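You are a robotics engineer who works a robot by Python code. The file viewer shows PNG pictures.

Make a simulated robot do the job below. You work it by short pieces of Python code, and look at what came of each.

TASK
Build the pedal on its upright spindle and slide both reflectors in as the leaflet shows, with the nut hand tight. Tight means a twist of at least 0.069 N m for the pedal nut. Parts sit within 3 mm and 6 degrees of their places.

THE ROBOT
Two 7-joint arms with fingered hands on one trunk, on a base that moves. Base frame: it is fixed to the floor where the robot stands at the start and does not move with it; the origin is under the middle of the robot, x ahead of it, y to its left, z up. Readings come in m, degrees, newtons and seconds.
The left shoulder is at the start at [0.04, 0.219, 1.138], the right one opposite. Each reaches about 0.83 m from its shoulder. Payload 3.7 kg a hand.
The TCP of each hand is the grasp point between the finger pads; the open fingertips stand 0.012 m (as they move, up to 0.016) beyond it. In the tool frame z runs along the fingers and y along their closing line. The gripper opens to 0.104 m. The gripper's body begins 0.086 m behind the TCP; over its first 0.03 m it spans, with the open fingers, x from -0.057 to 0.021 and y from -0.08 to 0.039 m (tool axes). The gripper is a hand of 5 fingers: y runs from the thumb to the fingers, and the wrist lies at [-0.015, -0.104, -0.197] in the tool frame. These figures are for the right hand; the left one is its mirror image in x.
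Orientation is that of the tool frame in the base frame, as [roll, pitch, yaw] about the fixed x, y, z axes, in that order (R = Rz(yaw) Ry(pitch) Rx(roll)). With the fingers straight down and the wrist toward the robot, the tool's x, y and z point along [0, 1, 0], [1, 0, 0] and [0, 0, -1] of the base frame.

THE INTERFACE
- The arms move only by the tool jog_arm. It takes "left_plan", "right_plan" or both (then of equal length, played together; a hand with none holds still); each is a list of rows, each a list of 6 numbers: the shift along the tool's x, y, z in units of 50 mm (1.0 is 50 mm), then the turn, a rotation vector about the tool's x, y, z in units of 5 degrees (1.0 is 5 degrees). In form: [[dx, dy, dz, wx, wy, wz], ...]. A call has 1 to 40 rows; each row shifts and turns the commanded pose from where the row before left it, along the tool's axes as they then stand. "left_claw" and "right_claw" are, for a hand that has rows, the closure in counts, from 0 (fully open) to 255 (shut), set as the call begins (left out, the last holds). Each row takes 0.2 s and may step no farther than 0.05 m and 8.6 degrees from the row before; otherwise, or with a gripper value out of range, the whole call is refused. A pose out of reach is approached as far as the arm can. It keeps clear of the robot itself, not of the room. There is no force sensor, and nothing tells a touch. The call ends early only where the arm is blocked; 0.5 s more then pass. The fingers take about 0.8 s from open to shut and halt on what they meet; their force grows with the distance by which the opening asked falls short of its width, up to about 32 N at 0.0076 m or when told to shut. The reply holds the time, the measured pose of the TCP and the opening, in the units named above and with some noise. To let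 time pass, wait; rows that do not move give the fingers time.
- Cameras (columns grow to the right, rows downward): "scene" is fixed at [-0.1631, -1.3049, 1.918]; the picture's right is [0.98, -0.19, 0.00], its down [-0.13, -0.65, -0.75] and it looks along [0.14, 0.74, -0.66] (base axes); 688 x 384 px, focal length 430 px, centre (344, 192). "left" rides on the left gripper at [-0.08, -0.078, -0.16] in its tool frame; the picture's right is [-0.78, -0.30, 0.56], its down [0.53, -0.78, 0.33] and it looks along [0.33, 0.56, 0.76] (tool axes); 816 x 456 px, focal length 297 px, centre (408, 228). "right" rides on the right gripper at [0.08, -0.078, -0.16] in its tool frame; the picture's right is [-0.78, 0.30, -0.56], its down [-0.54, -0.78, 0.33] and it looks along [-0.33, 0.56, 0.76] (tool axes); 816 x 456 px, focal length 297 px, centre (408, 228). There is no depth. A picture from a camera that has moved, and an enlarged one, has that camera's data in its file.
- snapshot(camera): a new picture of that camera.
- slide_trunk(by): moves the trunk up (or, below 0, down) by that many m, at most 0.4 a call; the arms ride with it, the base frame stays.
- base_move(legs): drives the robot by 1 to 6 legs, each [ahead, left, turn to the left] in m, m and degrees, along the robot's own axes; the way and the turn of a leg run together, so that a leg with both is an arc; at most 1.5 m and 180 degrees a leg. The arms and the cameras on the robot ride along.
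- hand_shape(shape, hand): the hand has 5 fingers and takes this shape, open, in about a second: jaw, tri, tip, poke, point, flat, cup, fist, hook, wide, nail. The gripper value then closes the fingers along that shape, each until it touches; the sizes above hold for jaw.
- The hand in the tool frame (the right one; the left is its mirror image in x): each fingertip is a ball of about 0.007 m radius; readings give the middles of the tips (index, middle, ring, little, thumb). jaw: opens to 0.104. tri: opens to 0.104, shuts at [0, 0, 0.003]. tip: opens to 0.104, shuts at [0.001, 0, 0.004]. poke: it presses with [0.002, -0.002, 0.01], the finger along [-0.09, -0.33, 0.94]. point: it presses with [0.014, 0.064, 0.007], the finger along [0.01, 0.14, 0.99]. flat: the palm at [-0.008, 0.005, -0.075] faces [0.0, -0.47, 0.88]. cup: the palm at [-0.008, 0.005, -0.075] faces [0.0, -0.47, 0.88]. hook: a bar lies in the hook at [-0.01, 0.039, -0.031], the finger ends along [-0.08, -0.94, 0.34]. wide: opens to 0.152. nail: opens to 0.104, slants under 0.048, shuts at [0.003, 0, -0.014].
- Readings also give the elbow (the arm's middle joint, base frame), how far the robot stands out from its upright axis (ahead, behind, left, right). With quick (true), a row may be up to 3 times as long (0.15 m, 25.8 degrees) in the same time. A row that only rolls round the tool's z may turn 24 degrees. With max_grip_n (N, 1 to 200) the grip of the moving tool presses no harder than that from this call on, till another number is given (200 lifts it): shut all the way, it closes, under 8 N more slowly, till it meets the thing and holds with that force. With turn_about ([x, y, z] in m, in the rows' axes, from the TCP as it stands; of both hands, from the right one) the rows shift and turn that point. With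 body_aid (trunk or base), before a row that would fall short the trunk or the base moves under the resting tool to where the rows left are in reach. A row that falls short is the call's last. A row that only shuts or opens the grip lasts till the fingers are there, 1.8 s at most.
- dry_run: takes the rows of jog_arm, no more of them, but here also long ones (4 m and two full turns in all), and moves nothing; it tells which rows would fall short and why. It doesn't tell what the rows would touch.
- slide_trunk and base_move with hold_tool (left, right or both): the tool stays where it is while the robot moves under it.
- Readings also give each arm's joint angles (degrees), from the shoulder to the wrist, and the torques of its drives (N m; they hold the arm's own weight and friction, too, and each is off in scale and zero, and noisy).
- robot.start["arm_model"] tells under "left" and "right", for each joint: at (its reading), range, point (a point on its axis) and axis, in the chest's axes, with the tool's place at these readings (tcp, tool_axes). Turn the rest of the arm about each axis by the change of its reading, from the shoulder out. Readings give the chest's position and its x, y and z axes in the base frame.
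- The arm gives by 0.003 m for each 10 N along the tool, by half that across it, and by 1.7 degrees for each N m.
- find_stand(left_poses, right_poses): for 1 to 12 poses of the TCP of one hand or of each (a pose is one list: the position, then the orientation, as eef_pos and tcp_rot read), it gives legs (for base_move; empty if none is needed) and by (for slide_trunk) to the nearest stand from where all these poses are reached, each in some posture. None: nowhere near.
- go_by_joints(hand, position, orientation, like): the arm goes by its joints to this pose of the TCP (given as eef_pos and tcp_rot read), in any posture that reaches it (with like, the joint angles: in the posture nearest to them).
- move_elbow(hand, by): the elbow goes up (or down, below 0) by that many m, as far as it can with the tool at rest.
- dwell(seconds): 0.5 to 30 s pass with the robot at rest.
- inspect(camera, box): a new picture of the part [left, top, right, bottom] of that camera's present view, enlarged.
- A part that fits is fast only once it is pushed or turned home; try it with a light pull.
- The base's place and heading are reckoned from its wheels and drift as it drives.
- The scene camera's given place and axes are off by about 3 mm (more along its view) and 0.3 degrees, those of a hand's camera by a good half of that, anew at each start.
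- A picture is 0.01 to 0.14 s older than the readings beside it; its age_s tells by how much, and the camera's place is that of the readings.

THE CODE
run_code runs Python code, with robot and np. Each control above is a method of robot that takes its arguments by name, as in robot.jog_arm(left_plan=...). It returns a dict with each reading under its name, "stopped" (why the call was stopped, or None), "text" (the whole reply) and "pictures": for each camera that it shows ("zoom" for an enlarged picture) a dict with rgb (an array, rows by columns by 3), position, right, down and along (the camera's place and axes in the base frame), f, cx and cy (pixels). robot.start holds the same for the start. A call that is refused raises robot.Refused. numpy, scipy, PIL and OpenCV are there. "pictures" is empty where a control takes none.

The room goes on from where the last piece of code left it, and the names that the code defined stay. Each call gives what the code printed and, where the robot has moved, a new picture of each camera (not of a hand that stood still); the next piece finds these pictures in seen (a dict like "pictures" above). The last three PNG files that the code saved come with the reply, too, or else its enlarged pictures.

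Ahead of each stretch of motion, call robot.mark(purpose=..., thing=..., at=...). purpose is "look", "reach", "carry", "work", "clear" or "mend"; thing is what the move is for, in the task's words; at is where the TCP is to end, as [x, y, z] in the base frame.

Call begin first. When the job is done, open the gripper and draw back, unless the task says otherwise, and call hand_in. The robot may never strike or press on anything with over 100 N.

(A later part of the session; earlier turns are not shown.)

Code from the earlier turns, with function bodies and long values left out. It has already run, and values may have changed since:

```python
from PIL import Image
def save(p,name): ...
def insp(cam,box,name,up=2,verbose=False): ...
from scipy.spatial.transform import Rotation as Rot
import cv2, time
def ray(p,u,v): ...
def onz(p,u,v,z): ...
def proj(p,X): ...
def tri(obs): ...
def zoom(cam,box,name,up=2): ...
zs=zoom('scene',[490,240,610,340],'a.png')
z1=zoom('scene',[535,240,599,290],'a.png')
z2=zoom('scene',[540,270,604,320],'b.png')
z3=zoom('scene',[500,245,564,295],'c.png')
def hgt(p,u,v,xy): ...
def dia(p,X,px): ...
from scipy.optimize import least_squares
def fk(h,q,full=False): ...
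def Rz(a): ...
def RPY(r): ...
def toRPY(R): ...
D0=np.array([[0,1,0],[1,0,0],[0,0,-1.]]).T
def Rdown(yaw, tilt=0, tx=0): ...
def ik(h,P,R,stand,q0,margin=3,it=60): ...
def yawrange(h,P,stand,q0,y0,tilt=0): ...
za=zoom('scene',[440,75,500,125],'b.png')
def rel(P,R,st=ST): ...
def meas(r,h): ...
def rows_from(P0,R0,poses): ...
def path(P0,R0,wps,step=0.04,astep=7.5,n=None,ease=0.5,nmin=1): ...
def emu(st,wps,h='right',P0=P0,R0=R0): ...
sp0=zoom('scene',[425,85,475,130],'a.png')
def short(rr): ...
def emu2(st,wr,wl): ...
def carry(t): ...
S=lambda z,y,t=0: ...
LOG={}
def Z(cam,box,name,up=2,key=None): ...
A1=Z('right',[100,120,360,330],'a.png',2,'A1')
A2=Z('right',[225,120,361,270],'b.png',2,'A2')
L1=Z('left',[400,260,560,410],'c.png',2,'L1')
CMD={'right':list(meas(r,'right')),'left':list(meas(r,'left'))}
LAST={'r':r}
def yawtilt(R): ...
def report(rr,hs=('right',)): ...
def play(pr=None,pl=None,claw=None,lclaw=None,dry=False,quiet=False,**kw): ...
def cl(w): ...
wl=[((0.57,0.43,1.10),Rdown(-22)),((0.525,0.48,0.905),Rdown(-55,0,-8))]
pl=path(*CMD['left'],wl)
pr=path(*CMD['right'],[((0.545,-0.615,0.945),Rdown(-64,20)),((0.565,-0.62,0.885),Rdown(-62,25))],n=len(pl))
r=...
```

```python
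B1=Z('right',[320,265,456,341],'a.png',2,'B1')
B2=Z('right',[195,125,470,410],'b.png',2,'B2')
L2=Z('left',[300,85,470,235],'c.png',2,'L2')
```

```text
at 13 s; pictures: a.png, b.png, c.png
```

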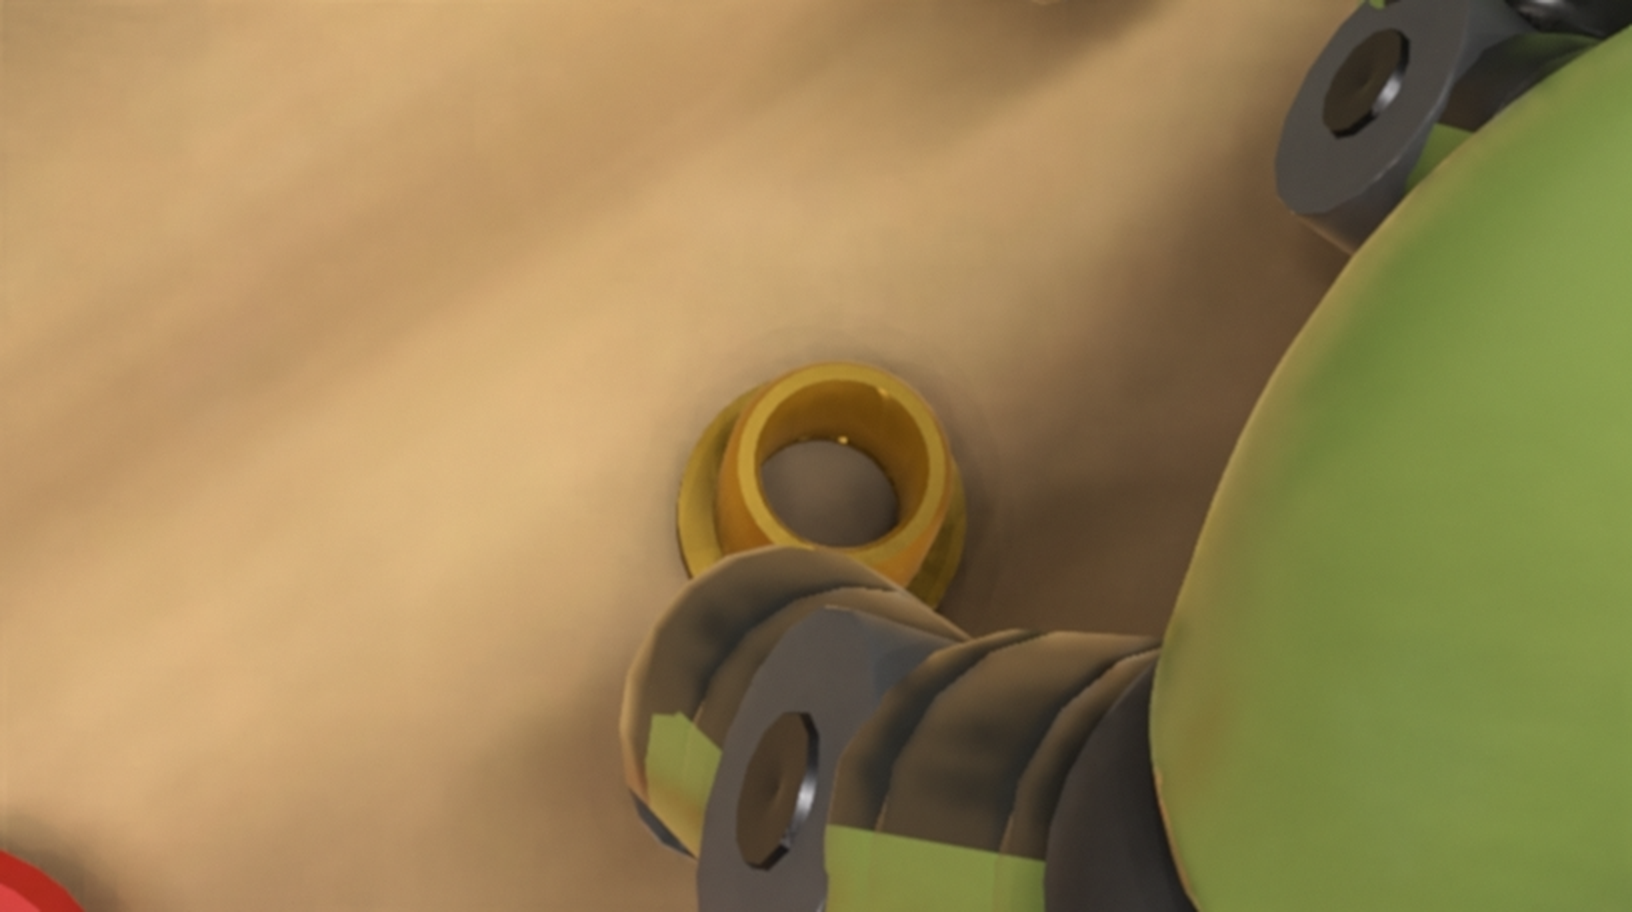

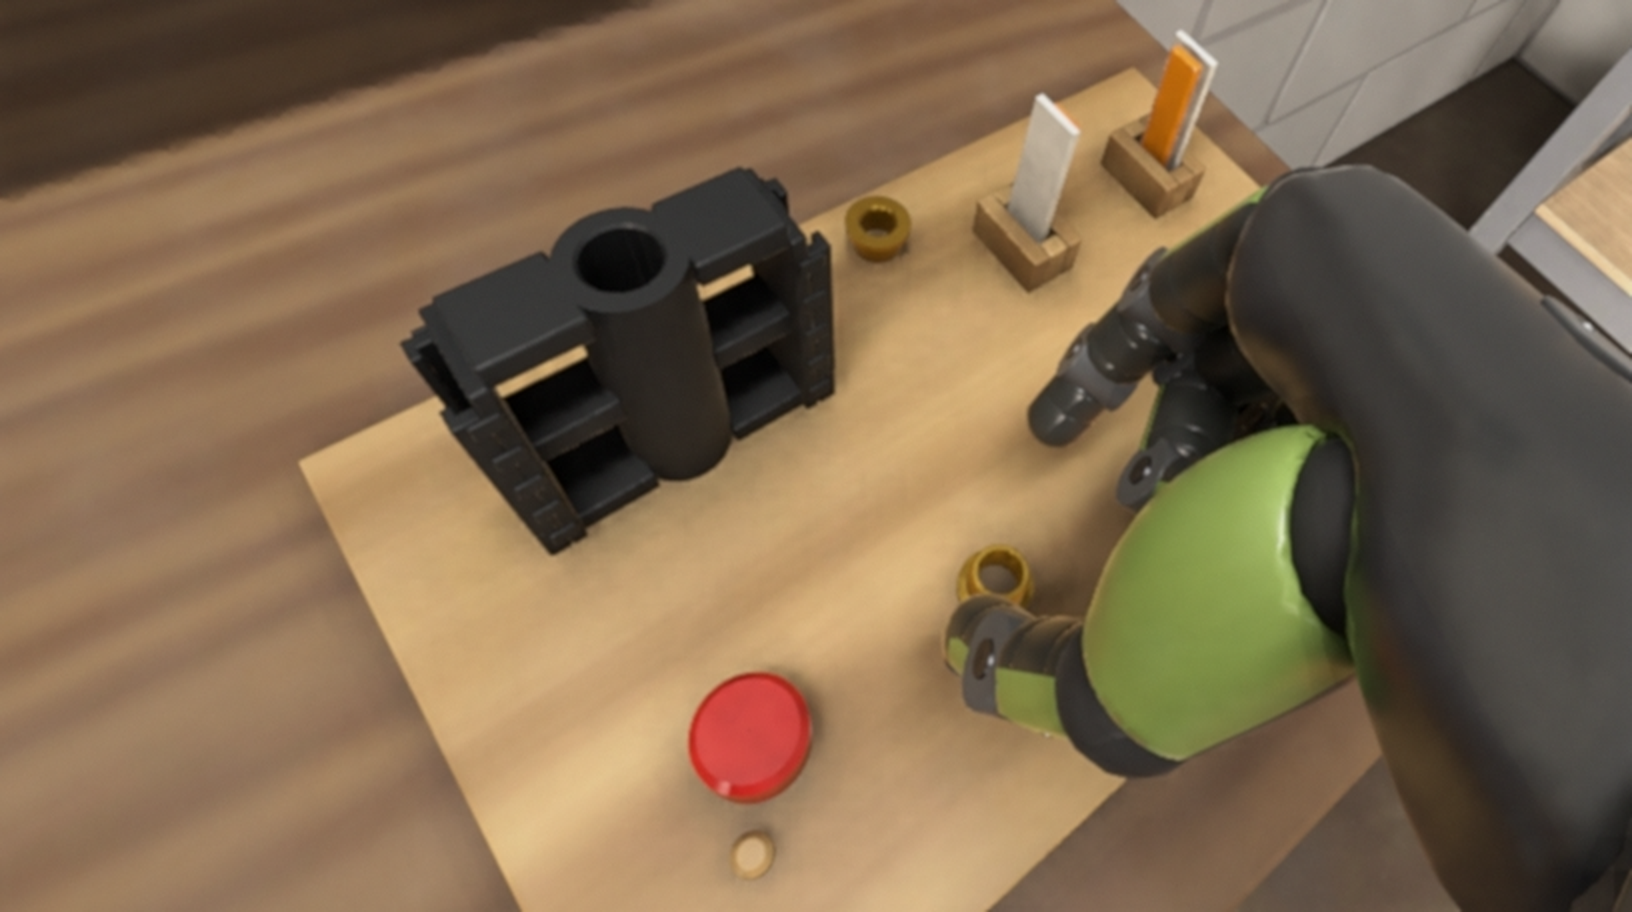

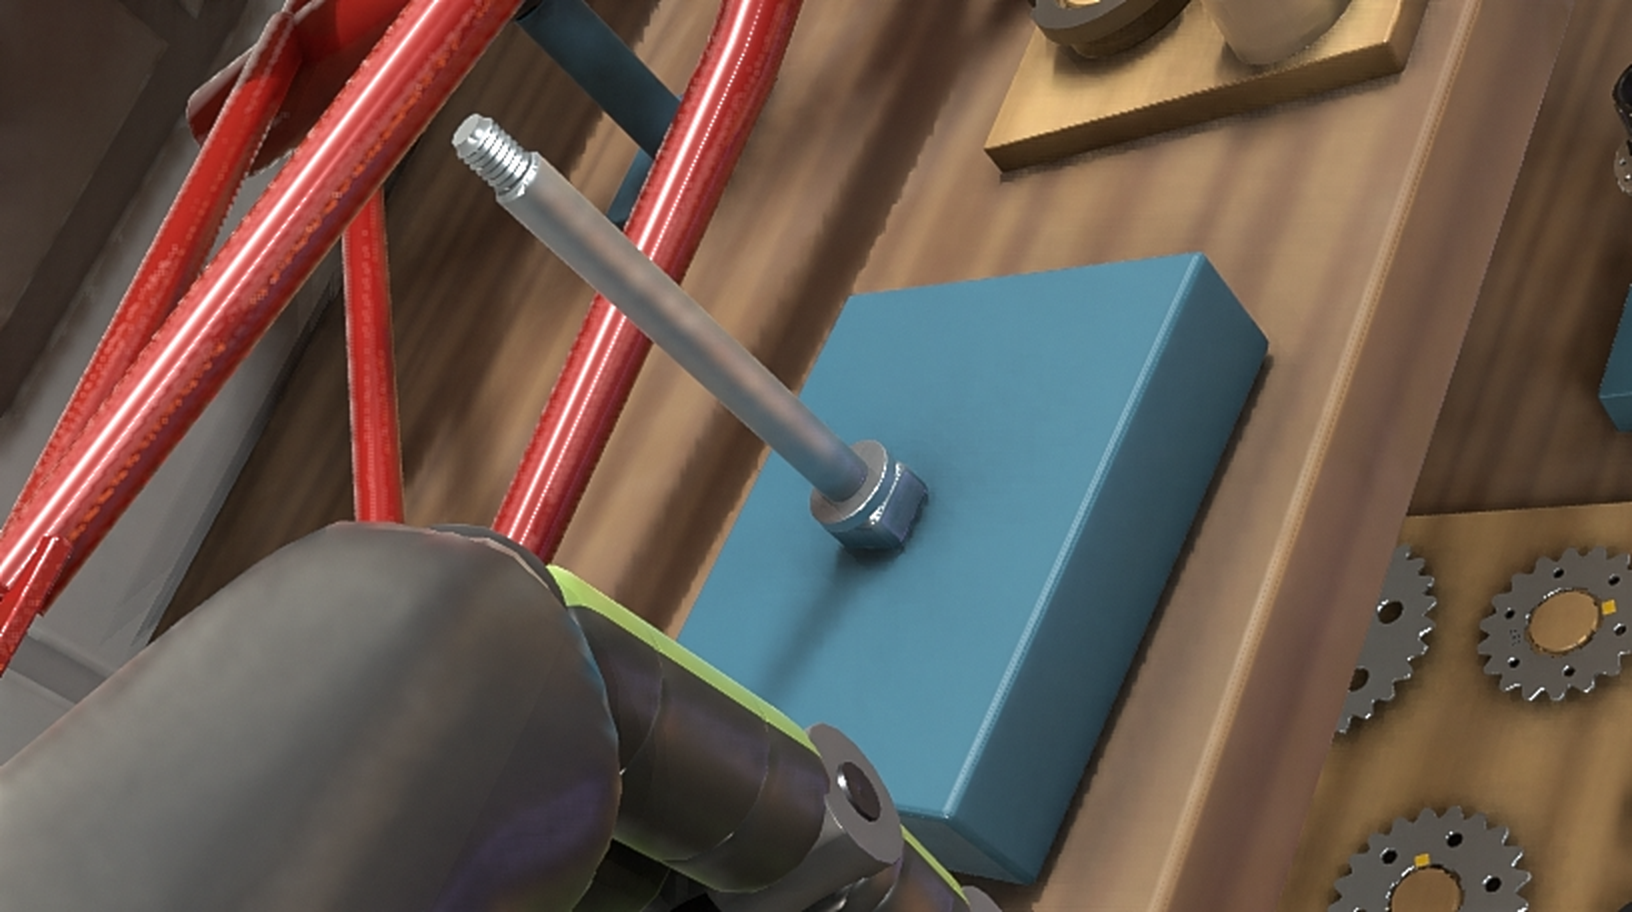

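```python
def tipsW(rr,h='right'):
    P,R=meas(rr,h); return P+np.array(rr[h+'_fingertips'])@R.T
tw=tipsW(r); print('tips proj B2',proj(B2,tw[0]),proj(B2,tw[4]),'B1 thumb',proj(B1,tw[4]), 'r px',0.007*B2['f']/np.dot(tw[0]-B2['position'],B2['along']))
OBS=[] # (point, picture, view id, cam, u, v, sigma px)
def add(n,p,view,cam,u,v,s=1.5): OBS.append((n,p,view,cam,u,v,s))
for n,lst in {
 'bush1':[(A2,'A',684,819),(B1,'B',843,463),(z2,'S',123,155)],
 'bush2':[(A2,'A',541,288),(B2,'B',878,222),(z2,'S',716,256)],
 'nut':[(A2,'A',1066,453),(z2,'S',522,606)],
 'cap':[(A1,'A',698,722),(B2,'B',750,734),(z3,'S',625,270)],
 'bore':[(A1,'A',555,236),(B2,'B',620,259),(z1,'S',597,200)],
 'peg1':[(A1,'A',696,840),(B2,'B',752,853),(z3,'S',497,272)],
 'peg2':[(A2,'A',940,776),(z2,'S',137,360)],
 'cornerNR':[(A2,'A',1484,660),(zs,'S',617,706)],
 'cornerFL':[(A1,'A',120,422),(B2,'B',300,463)],
 'cornerFR':[(A2,'A',1021,72),(B2,'B',1135,68),(zs,'S',1082,659)],
 'r1a':[(A2,'A',801,133),(B2,'B',1041,97),(z2,'S',820,276)],
 'r1b':[(A2,'A',847,197),(B2,'B',1075,132),(z2,'S',739,283)],
 'r2a':[(A2,'A',1044,55),(B2,'B',1181,34),(z2,'S',971,518)],
 'r2b':[(A2,'A',1087,112),(B2,'B',1212,64),(z2,'S',888,525)],
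 'h1':[(A2,'A',794,417),(B2,'B',1030,289),(z2,'S',578,431)],
 'h2':[(A2,'A',1020,322),(B2,'B',1157,216),(z2,'S',721,675)],
 'sptop':[(L1,'L1',678,586),(L2,'L2',467,132),(sp0,'S',691,150)],
 'collar':[(L1,'L1',835,587),(L2,'L2',849,482),(sp0,'S',638,457)],
 'blk2':[(L1,'L1',1085,427),(L2,'L2',849,296),(sp0,'S',851,615)],
 'blk3':[(L1,'L1',1072,852),(L2,'L2',1200,253),(sp0,'S',490,617)],
 'blk4':[(L2,'L2',948,816),(sp0,'S',415,394)],
 'blk1':[(L1,'L1',667,372),(sp0,'S',763,390)],
 }.items():
    for p,vw,u,v in lst: add(n,p,vw,{'S':'scene','L':'left'}.get(vw[0],'right'),u,v)
def corr(p,d):  # d: 6 in camera axes (m, rad)
    M=np.stack([p['right'],p['down'],p['along']],1); U,_,Vt=np.linalg.svd(M); M=U@Vt
    M2=M@Rot.from_rotvec(d[3:]).as_matrix(); q=dict(p); q['position']=np.array(p['position'])+M@d[:3]; q['right'],q['down'],q['along']=M2.T; return q
TOOLOBS=[]  # (world point by readings, picture, cam, u, v, sigma)
def BA(verbose=True):
    global PT,MOUNT,VIEW
    names=sorted({o[0] for o in OBS}); views=sorted({o[2] for o in OBS if o[3]!='scene'}); cams=['right','left','scene']
    x0=np.r_[np.concatenate([tri([(o[1],o[4],o[5]) for o in OBS if o[0]==n])[0] for n in names]),np.zeros(6*3+6*len(views))]
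    n3=3*len(names)
    def un(x): return {n:x[3*i:3*i+3] for i,n in enumerate(names)},{c:x[n3+6*i:n3+6*i+6] for i,c in enumerate(cams)},{v:x[n3+18+6*i:n3+24+6*i] for i,v in enumerate(views)}
    def f(x):
        X,Mo,Vw=un(x); res=[]
        for n,p,vw,cam,u,v,s in OBS:
            res+=list((proj(corr(p,Mo[cam]+Vw.get(vw,0)),X[n])-[u,v])/s)
        for W,p,cam,u,v,s in TOOLOBS: res+=list((proj(corr(p,Mo[cam]),W)-[u,v])/s)
        for c in cams: res+=list(Mo[c]/(np.r_[[0.008]*3,[0.01]*3] if c=='scene' else np.r_[[0.0017]*3,[0.003]*3]))
        for v in views: res+=list(Vw[v]/np.r_[[0.0006]*3,[0.0015]*3])
        return np.array(res)
    s=least_squares(f,x0,x_scale=0.001); PT,MOUNT,VIEW=un(s.x)
    if verbose:
        rs=s.fun[:2*len(OBS)].reshape(-1,2)
        for n in names: print(n,PT[n],np.round([np.linalg.norm(rs[i]) for i,o in enumerate(OBS) if o[0]==n],1))
        for c in cams: print(c,np.round(MOUNT[c][:3]*1000,2),np.round(np.degrees(MOUNT[c][3:]),2))
        for v in views: print(v,np.round(VIEW[v][:3]*1000,2),np.round(np.degrees(VIEW[v][3:]),2))
        print('tool res',s.fun[2*len(OBS):2*len(OBS)+2*len(TOOLOBS)])
BA()
B3=Z('right',[345,225,481,301],'a.png',2,'B3')
print(proj(B3,tw[0]),0.007*B3['f']/np.dot(tw[0]-B3['position'],B3['along']))
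```

```text
tips proj B2 [1066.6553  410.065 ] [992.897  635.3959] B1 thumb [813.3637 702.7347] r px 32.14393287528592
blk1 [0.7017 0.3853 0.8482] [0.5 0.5]
blk2 [0.6805 0.268  0.8488] [0.2 0.6 0.8]
blk3 [0.5838 0.2858 0.8488] [0.6 0.3 0.7]
blk4 [0.6046 0.4019 0.8484] [0.2 0.3]
bore [ 0.6512 -0.5845  0.9041] [0.3 0.4 0.4]
bush1 [ 0.5671 -0.6196  0.8362] [0.5 0.4 0.7]
bush2 [ 0.6697 -0.6641  0.8355] [0.3 0.4 0.1]
cap [ 0.5763 -0.5546  0.8402] [0.6 1.5 1. ]
collar [0.6428 0.3348 0.8622] [0.9 0.7 1.3]
cornerFL [ 0.7013 -0.513   0.8236] [0.2 0.3]
cornerFR [ 0.6783 -0.7932  0.823 ] [1.1 1.1 0.9]
cornerNR [ 0.4991 -0.7783  0.8229] [0.1 0.1]
h1 [ 0.6277 -0.69    0.8249] [0.2 1.2 0.7]
h2 [ 0.6229 -0.745   0.8253] [0.5 0.6 0.1]
nut [ 0.5897 -0.7277  0.8319] [0.7 0.6]
peg1 [ 0.5586 -0.5413  0.8276] [0.5 0.5 0.1]
peg2 [ 0.5486 -0.6613  0.8297] [0.1 0.1]
r1a [ 0.6486 -0.7012  0.8843] [0.2 0.9 0.8]
r1b [ 0.6334 -0.6994  0.8842] [0.5 0.8 1.1]
r2a [ 0.644  -0.7546  0.8842] [0.2 1.7 1.3]
r2b [ 0.629  -0.7528  0.884 ] [0.8 0.9 0.8]
sptop [0.6428 0.3349 0.9567] [0.5 0.2 0.8]
right [ 0.23 -0.78 -1.57] [-0.1  -0.08  0.13]
left [-0.58  0.34  1.17] [ 0.01 -0.05  0.03]
scene [ 2.06  3.   -5.53] [-0.01 -0.23  0.05]
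A [-0.52 -0.26 -0.32] [-0.01 -0.05  0.07]
B [0.55 0.16 0.12] [-0.01  0.03 -0.04]
L1 [-0.19  0.1  -0.03] [ 0.   -0.04  0.  ]
L2 [ 0.12 -0.05  0.18] [0.   0.02 0.  ]
tool res []
[789.9572 337.7437] 120.5397482823222
at 13 s; pictures: a.png
```

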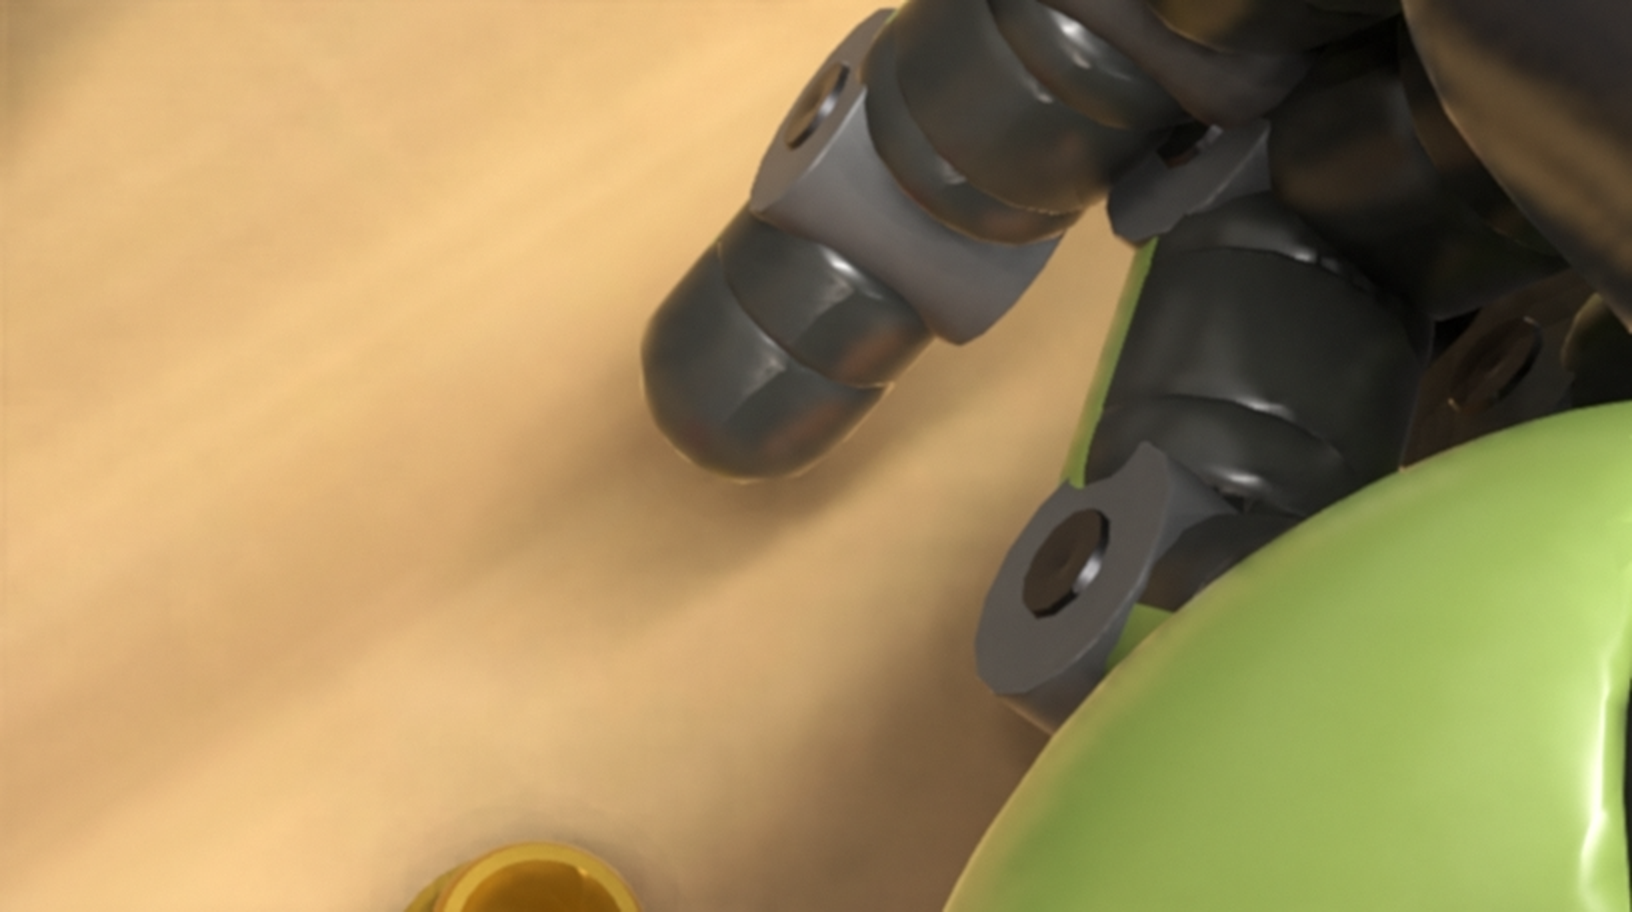

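```python
TOOLOBS.append((tw[0],B3,'right',759,365,10)); TOOLOBS.append((tw[4],B1,'right',770,700,25))
BA()
def C(p,view=None): return corr(p,MOUNT[p.get('cam','scene')]+(VIEW.get(view,0) if view else 0))
def drawc(p,circles,name,crop=None,pts=[]):
    im=np.ascontiguousarray(p['rgb']).copy()
    for c in circles:
        X,rad=c[0],c[1]; Rm=c[2] if len(c)>2 else np.eye(3); a=np.linspace(0,2*np.pi,37)
        uv=proj(p,np.array(X)+ (np.stack([np.cos(a),np.sin(a),0*a],1)*rad)@Rm.T)
        for k in range(0,36,2): cv2.line(im,tuple(int(x*16) for x in uv[k]),tuple(int(x*16) for x in uv[k+1]),(0,255,255),1,cv2.LINE_AA,4)
    for X in pts:
        u=proj(p,X); cv2.drawMarker(im,(int(round(u[0])),int(round(u[1]))),(255,0,255),cv2.MARKER_CROSS,14,1)
    if crop: im=im[crop[1]:crop[3],crop[0]:crop[2]]
    Image.fromarray(im).save(name)
b=PT['bush1']; dz=np.array([0,0,1.])
drawc(C(B1,'B'),[(b,0.0047),(b,0.006),(b-0.0105*dz,0.0085),(b-0.0105*dz,0.0065)],'a.png',[560,260,1100,700])
```

```text
blk1 [0.7018 0.3852 0.848 ] [0.5 0.5]
blk2 [0.6806 0.2678 0.8486] [0.1 0.5 0.7]
blk3 [0.5838 0.2856 0.8486] [0.6 0.4 0.7]
blk4 [0.6046 0.4018 0.8482] [0.2 0.3]
bore [ 0.6505 -0.5861  0.9053] [0.2 0.4 0.4]
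bush1 [ 0.5664 -0.6213  0.8375] [0.5 0.4 0.7]
bush2 [ 0.669  -0.6657  0.8369] [0.4 0.3 0.1]
cap [ 0.5756 -0.5562  0.8415] [0.6 1.5 1. ]
collar [0.6428 0.3347 0.862 ] [1.  0.7 1.3]
cornerFL [ 0.7009 -0.5147  0.8243] [0.2 0.3]
cornerFR [ 0.6775 -0.7948  0.8245] [1.1 1.1 0.9]
cornerNR [ 0.4985 -0.78    0.8243] [0.1 0.1]
h1 [ 0.627  -0.6916  0.8263] [0.2 1.2 0.7]
h2 [ 0.6222 -0.7466  0.8267] [0.5 0.6 0.1]
nut [ 0.589  -0.7293  0.8333] [0.7 0.6]
peg1 [ 0.5579 -0.543   0.8289] [0.5 0.5 0.2]
peg2 [ 0.5479 -0.663   0.831 ] [0.1 0.1]
r1a [ 0.6479 -0.7027  0.8856] [0.2 0.9 0.8]
r1b [ 0.6328 -0.701   0.8855] [0.6 0.8 1.1]
r2a [ 0.6433 -0.7561  0.8855] [0.2 1.7 1.2]
r2b [ 0.6284 -0.7543  0.8854] [0.8 0.9 0.9]
sptop [0.6428 0.3348 0.9566] [0.5 0.2 0.8]
right [ 1.81 -1.69 -1.83] [-0.08 -0.01  0.11]
left [-0.47  0.3   1.16] [ 0.01 -0.04  0.03]
scene [ 2.3   3.03 -7.08] [-0.03 -0.24  0.04]
A [-0.52 -0.21 -0.22] [-0.02 -0.05  0.08]
B [0.52 0.12 0.03] [-0.01  0.03 -0.04]
L1 [-0.19  0.08 -0.04] [ 0.   -0.03  0.  ]
L2 [ 0.13 -0.05  0.19] [-0.    0.02  0.  ]
tool res [ 0.1306 -0.5624  0.5327  0.7995]
at 13 s; pictures: a.png
```

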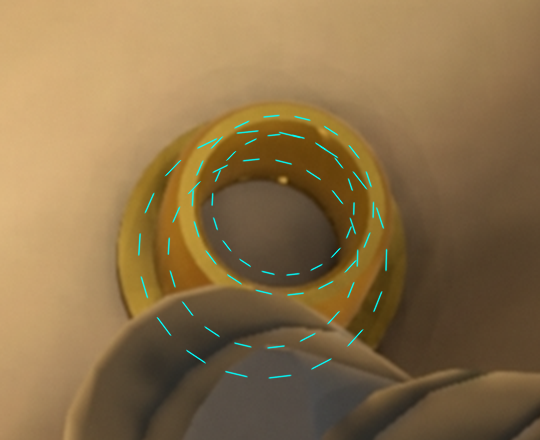

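```python
def off(h='right'): return meas(LAST['r'],h)[0]-CMD[h][0]
def goto(P,R=None,claw=None,step=0.02,nmin=2,comp=True,via=[],**kw):
    R=CMD['right'][1] if R is None else R
    P=np.array(P,float)-(off() if comp else 0)
    return play(path(*CMD['right'],via+[(P,R)],step=step,nmin=nmin),claw=claw,**kw)
BALL=np.array([0,-0.0006,0.0037])
Rb=CMD['right'][1]
tgt=np.array([0.5664,-0.6213,0.8345])-Rb@BALL
if play(path(*CMD['right'],[(tgt,Rb)]),dry=True):
    r=goto(tgt+[0,0,0.006],claw=cl(0.028))
    C1=Z('right',[325,245,461,321],'a.png',2,'C1')
    C2=Z('right',[170,110,500,440],'b.png',2,'C2')
    Sx=Z('scene',[505,250,569,300],'c.png',2)
```

```text
dry: every row is in reach
right t 14.4 stop None P [ 0.5673 -0.6235  0.8428] err mm [ 1.2 -0.  -0.2] ytt [-61.86  24.8    0.08] rot err [-0.01  0.22  0.14] w 0.0277
   q [133.1, 145.1, -103.8, 91.0, 55.3, -58.9, 37.4] tq [-3.72, -9.21, 5.62, 4.21, -0.15, 0.92, -0.02] chest [0.1813, 0.0313, 1.1376]
   tips idx [-0.0007, 0.0217, 0.0032] mid [-0.0093, -0.0037, -0.0466] th [-0.0006, -0.0203, 0.0028]
at 14 s; pictures: scene, right, a.png, b.png, c.png
```

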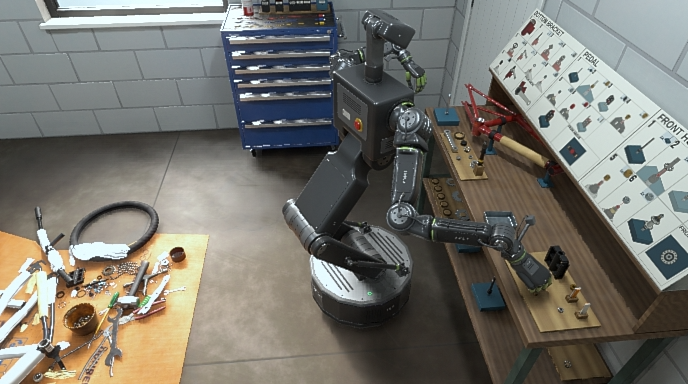

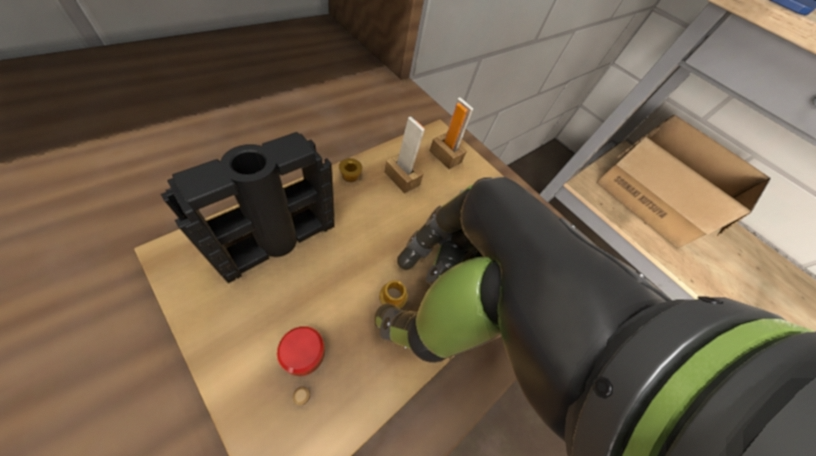

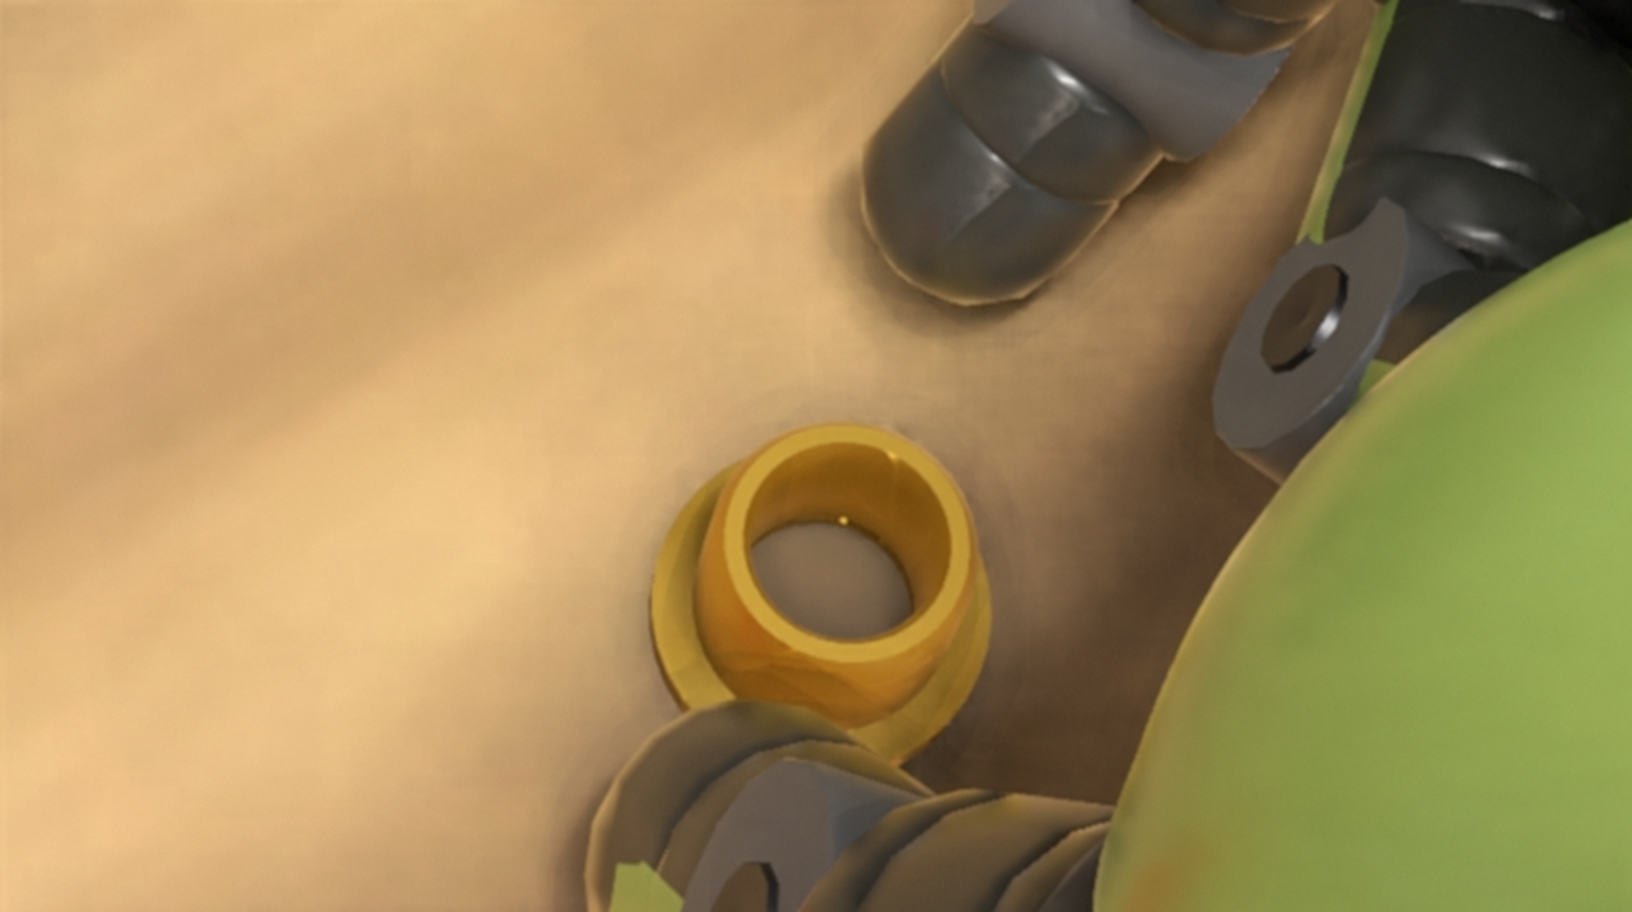

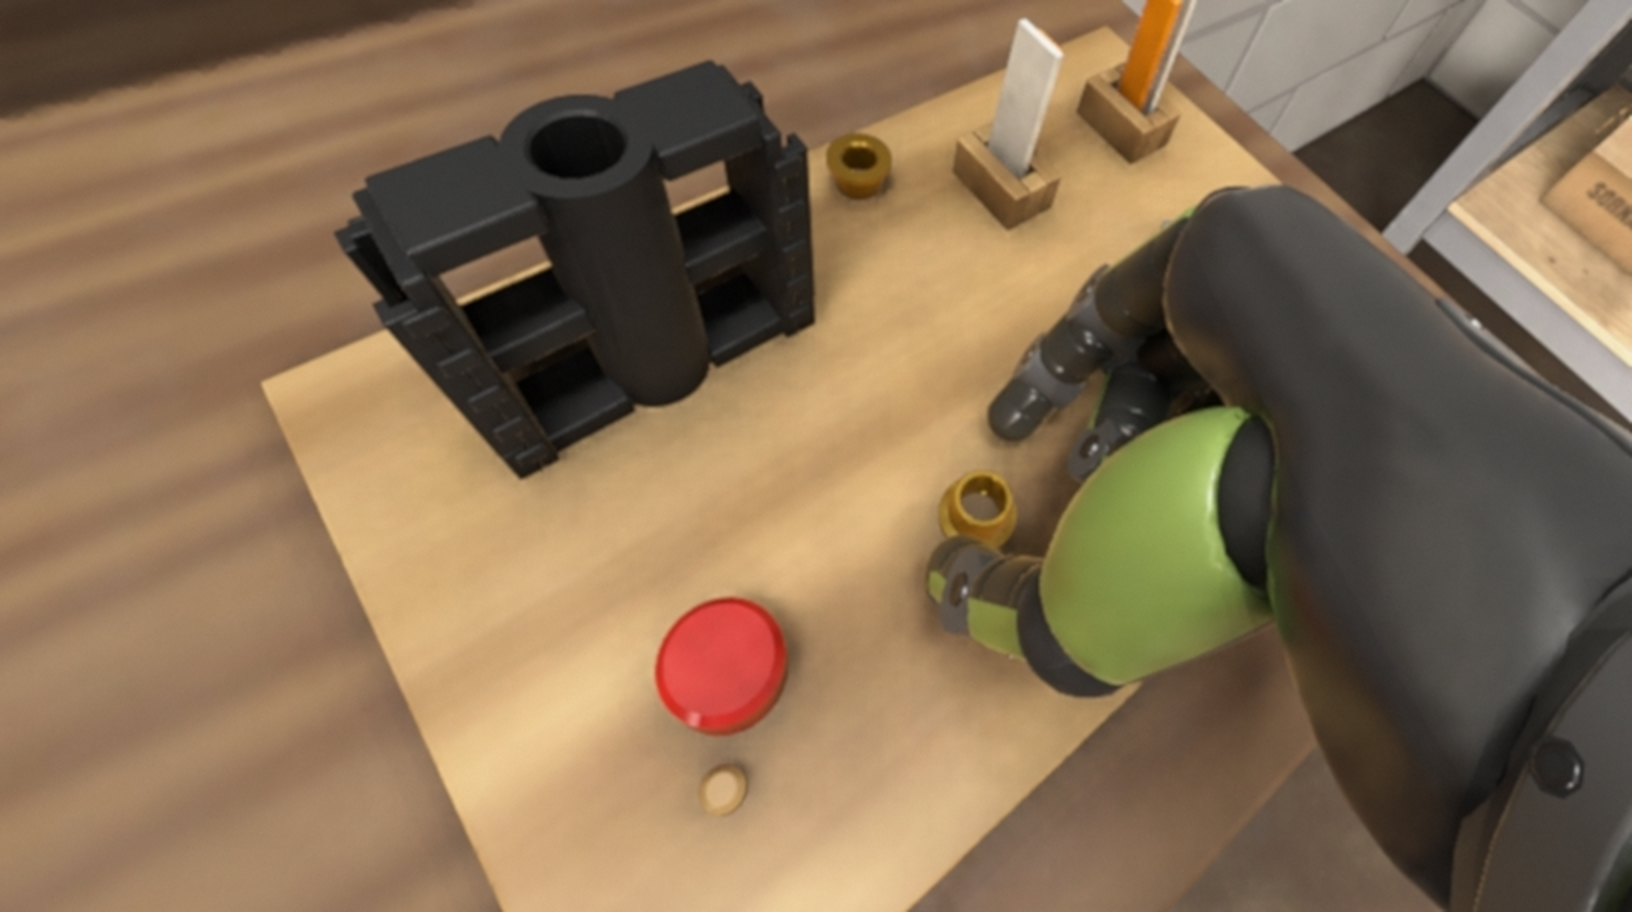

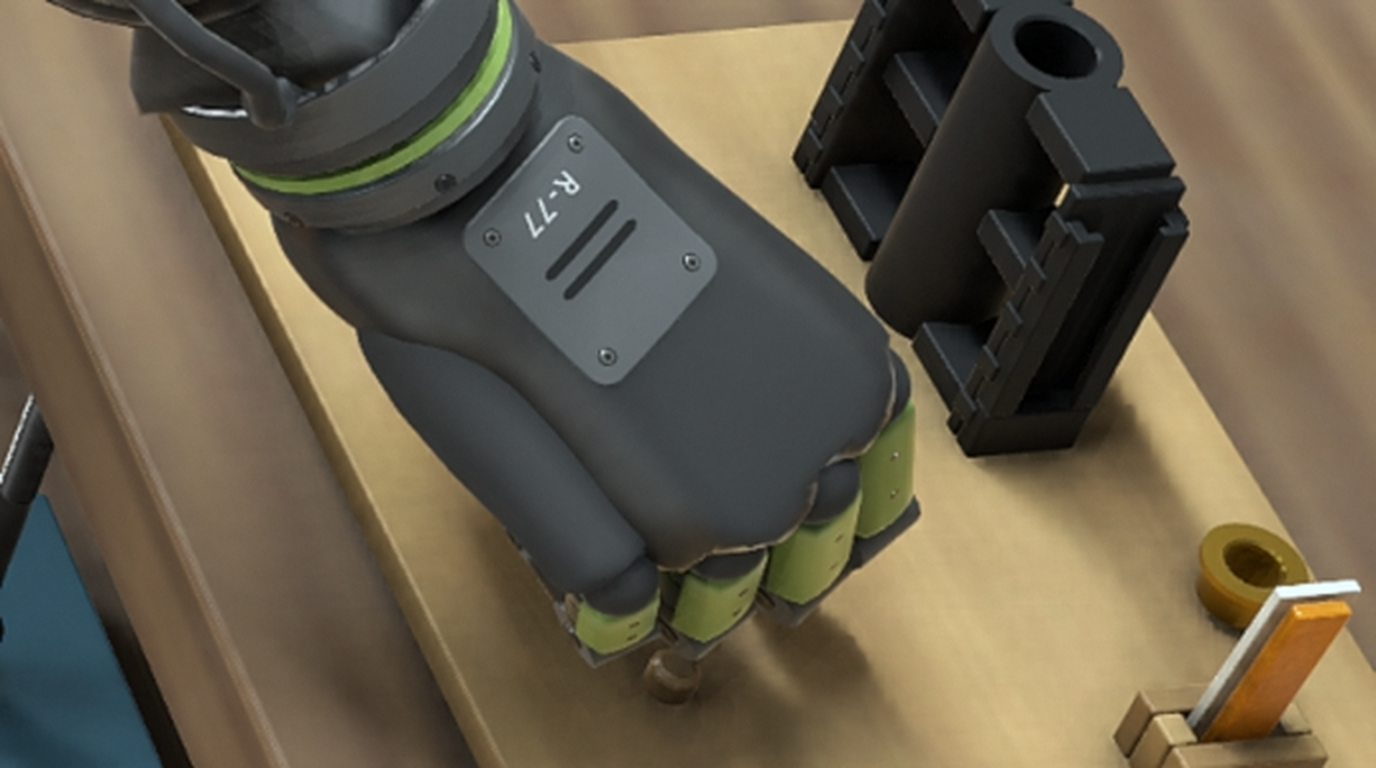

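```python
for n,(p,u,v) in {'bush1':(C1,847,542),'bush2':(C2,859,158),'cap':(C2,722,662),'bore':(C2,576,145),'peg1':(C2,723,788),'cornerFL':(C2,262,383),'cornerFR':(C2,1108,28),'r1a':(C2,1023,19),'r1b':(C2,1058,55),'h1':(C2,1008,227),'h2':(C2,1132,163)}.items(): add(n,p,'C','right',u,v)
tw=tipsW(r); TOOLOBS.append((tw[0],C1,'right',981,186,10))
BA()
c=C(C1); bb=onz(c,847,542,PT['bush1'][2]); print('bush by this view',bb,'ball mid',(tw[0]+tw[4])/2)
P,R=meas(r,'right'); print('in tool',R.T@(bb-[0,0,0.003]-P))
drawc(c,[(bb,0.0057),(bb,0.007),(bb-0.0105*dz,0.01),(bb-0.0105*dz,0.0074)],'a.png',[560,60,1200,900],pts=[tw[0],tw[4]])
```

```text
blk1 [0.7018 0.3852 0.8481] [0.5 0.4]
blk2 [0.6807 0.2679 0.8487] [0.1 0.5 0.7]
blk3 [0.5839 0.2856 0.8487] [0.6 0.4 0.8]
blk4 [0.6047 0.4018 0.8483] [0.2 0.4]
bore [ 0.6508 -0.5861  0.906 ] [0.4 0.4 0.4 0.3]
bush1 [ 0.5669 -0.6214  0.8383] [0.4 0.5 0.6 0.2]
bush2 [ 0.6693 -0.6657  0.8377] [0.4 0.3 0.2 0.1]
cap [ 0.5759 -0.5564  0.8424] [0.8 1.3 1.3 1.1]
collar [0.643  0.3347 0.8621] [1.  0.7 1.3]
cornerFL [ 0.7007 -0.515   0.8258] [0.5 0.1 0.6]
cornerFR [ 0.6778 -0.7946  0.8252] [1.5 0.9 0.6 1.1]
cornerNR [ 0.4992 -0.7799  0.8251] [0.1 0.1]
h1 [ 0.6276 -0.6916  0.8271] [0.3 1.  1.  1.3]
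h2 [ 0.6227 -0.7465  0.8273] [0.5 0.6 0.2 0.5]
nut [ 0.5895 -0.7293  0.8341] [0.7 0.6]
peg1 [ 0.5584 -0.5432  0.8297] [0.4 0.5 0.4 0.5]
peg2 [ 0.5485 -0.663   0.8317] [0.2 0.2]
r1a [ 0.6483 -0.7027  0.8864] [0.4 1.1 0.7 0.6]
r1b [ 0.6333 -0.7009  0.8862] [0.4 0.6 1.3 0.6]
r2a [ 0.6438 -0.756   0.8862] [0.2 1.8 1.3]
r2b [ 0.6289 -0.7542  0.8861] [0.8 0.8 0.8]
sptop [0.6429 0.3348 0.9567] [0.5 0.2 0.8]
right [ 1.42 -2.6  -1.83] [-0.06 -0.02  0.08]
left [-0.51  0.23  1.25] [ 0.01 -0.05  0.01]
scene [ 3.93  3.22 -6.44] [-0.02 -0.27  0.01]
A [-0.39 -0.07 -0.29] [-0.02 -0.03  0.07]
B [ 0.72  0.34 -0.11] [-0.02  0.04 -0.06]
C [-0.3  -0.32  0.23] [ 0.01 -0.02  0.02]
L1 [-0.18  0.08 -0.04] [ 0.   -0.03  0.  ]
L2 [ 0.11 -0.05  0.2 ] [-0.    0.02  0.  ]
tool res [ 0.8304  1.0613  0.8374  1.5443 -0.9692 -2.2266]
bush by this view [ 0.5663 -0.6214  0.8383] ball mid [ 0.5682 -0.6238  0.8398]
in tool [-0.0031 -0.0023  0.0069]
at 14 s; pictures: a.png
```

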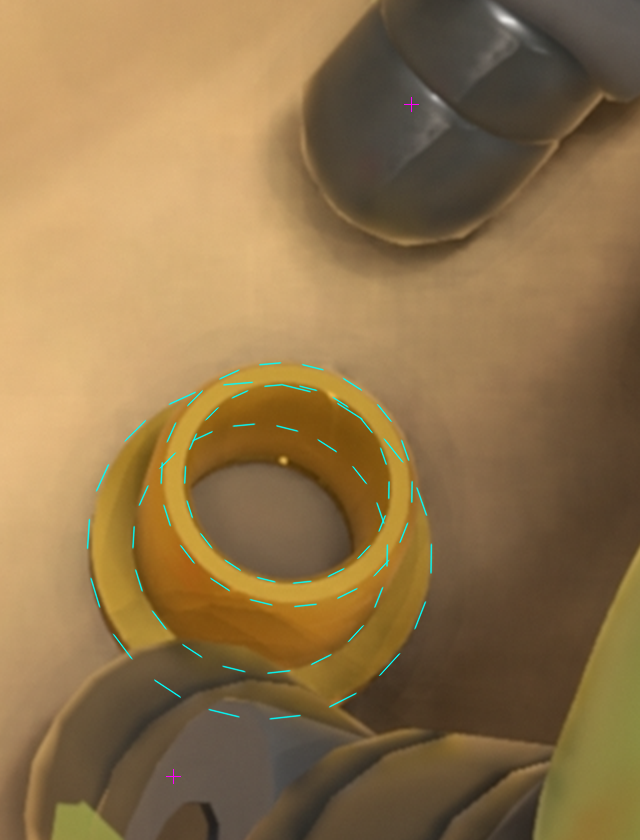

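```python
def nudge(d,dR=None,claw=None,n=2,hold=0,**kw):
    P,R=CMD['right']; Rn=R if dR is None else dR@R
    ps=path(P,R,[(P+np.array(d),Rn)],n=n)
    return play(ps+[ps[-1]]*hold,claw=claw,**kw)
def grip(claw,**kw): return play([tuple(CMD['right'])],claw=claw,**kw)
r=nudge([-0.0013,0.0016,-0.0048])
r=grip(255,max_grip_n=10)
D1=Z('right',[330,245,466,321],'a.png',2,'D1')
```

```text
right t 15.2 stop None P [ 0.5651 -0.6224  0.8403] err mm [ 0.3 -0.5  2.1] ytt [-61.84  24.9   -0.08] rot err [-0.13  0.05  0.16] w 0.029
   q [133.1, 145.6, -103.9, 91.2, 55.2, -58.5, 37.3] tq [-4.23, -8.82, 4.13, 3.4, -0.1, 0.39, -0.11] chest [0.181, 0.0317, 1.1376]
   tips idx [-0.0007, 0.0217, 0.0032] mid [-0.0093, -0.0037, -0.0466] th [0.001, -0.0208, 0.0029]
right t 16.0 stop None P [ 0.5651 -0.6213  0.8416] err mm [0.3 0.6 3.4] ytt [-61.84  24.9   -0.08] rot err [-0.13  0.05  0.16] w 0.0116
   q [133.1, 145.7, -103.9, 91.3, 55.2, -58.6, 37.4] tq [-4.54, -8.38, 4.07, 2.84, -0.18, 0.26, -0.18] chest [0.1803, 0.0318, 1.1378]
   tips idx [-0.0001, 0.0146, 0.0058] mid [-0.0093, -0.0037, -0.0466] th [0.0, -0.0171, 0.0022]
at 16 s; pictures: scene, right, a.png
```

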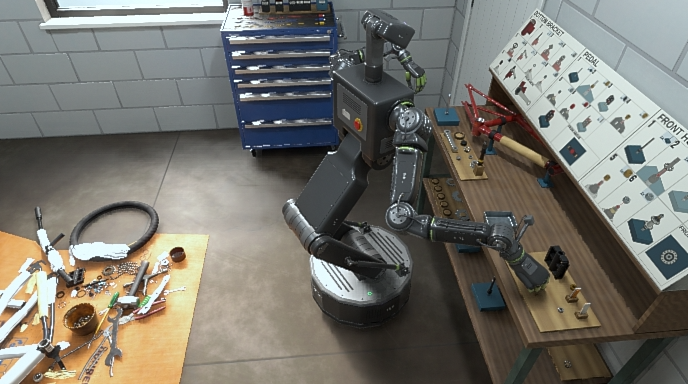

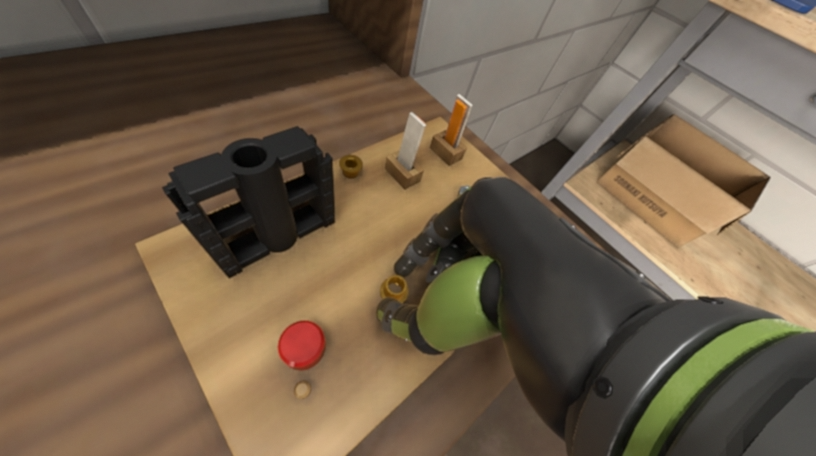

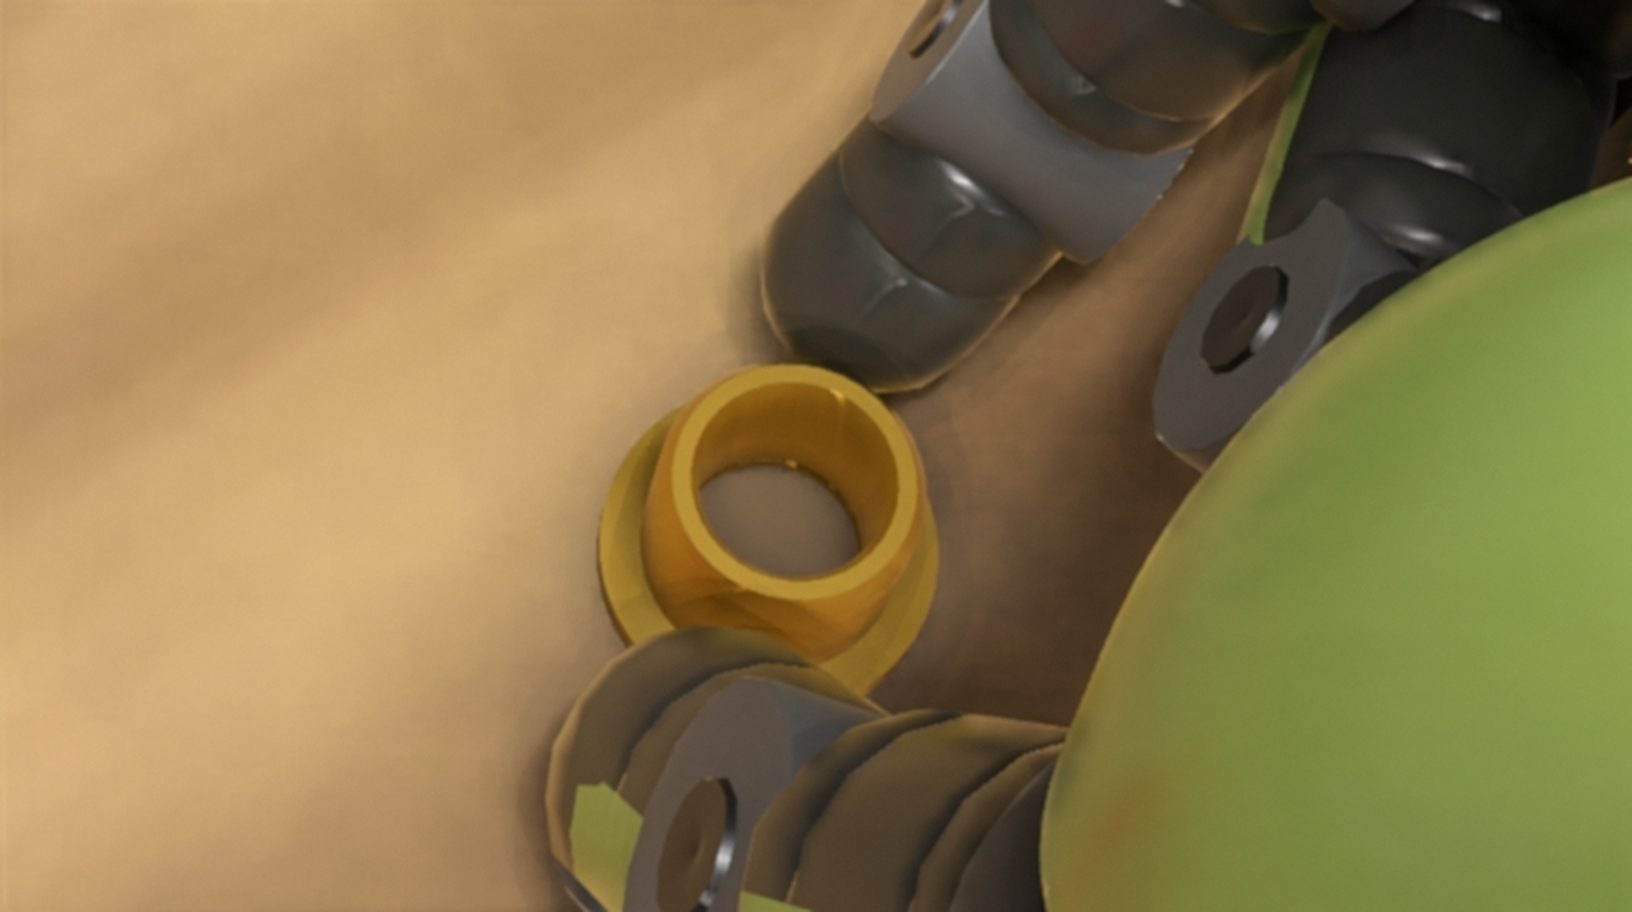

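```python
robot.mark(purpose='carry',thing='lower bush',at=[0.643,0.335,0.875])
P,R=CMD['right']
r=play([(P+dz*z,R) for z in (0.002,0.004,0.008,0.016,0.026,0.034)])
D2=Z('right',[330,245,466,321],'a.png',2,'D2')
```

```text
right t 17.7 stop None P [ 0.5654 -0.6213  0.8724] err mm [0.6 0.6 0.2] ytt [-61.9  24.8   0. ] rot err [-0.09  0.18  0.1 ] w 0.0081
   q [131.5, 144.2, -100.1, 93.7, 56.1, -63.1, 38.8] tq [-4.5, -9.17, 5.79, 4.29, -0.11, 0.85, -0.01] chest [0.1804, 0.032, 1.1379]
   tips idx [0.0015, 0.0097, 0.0047] mid [-0.0085, -0.0032, -0.0554] th [0.0009, -0.0148, 0.0031]
at 18 s; pictures: scene, right, a.png
```

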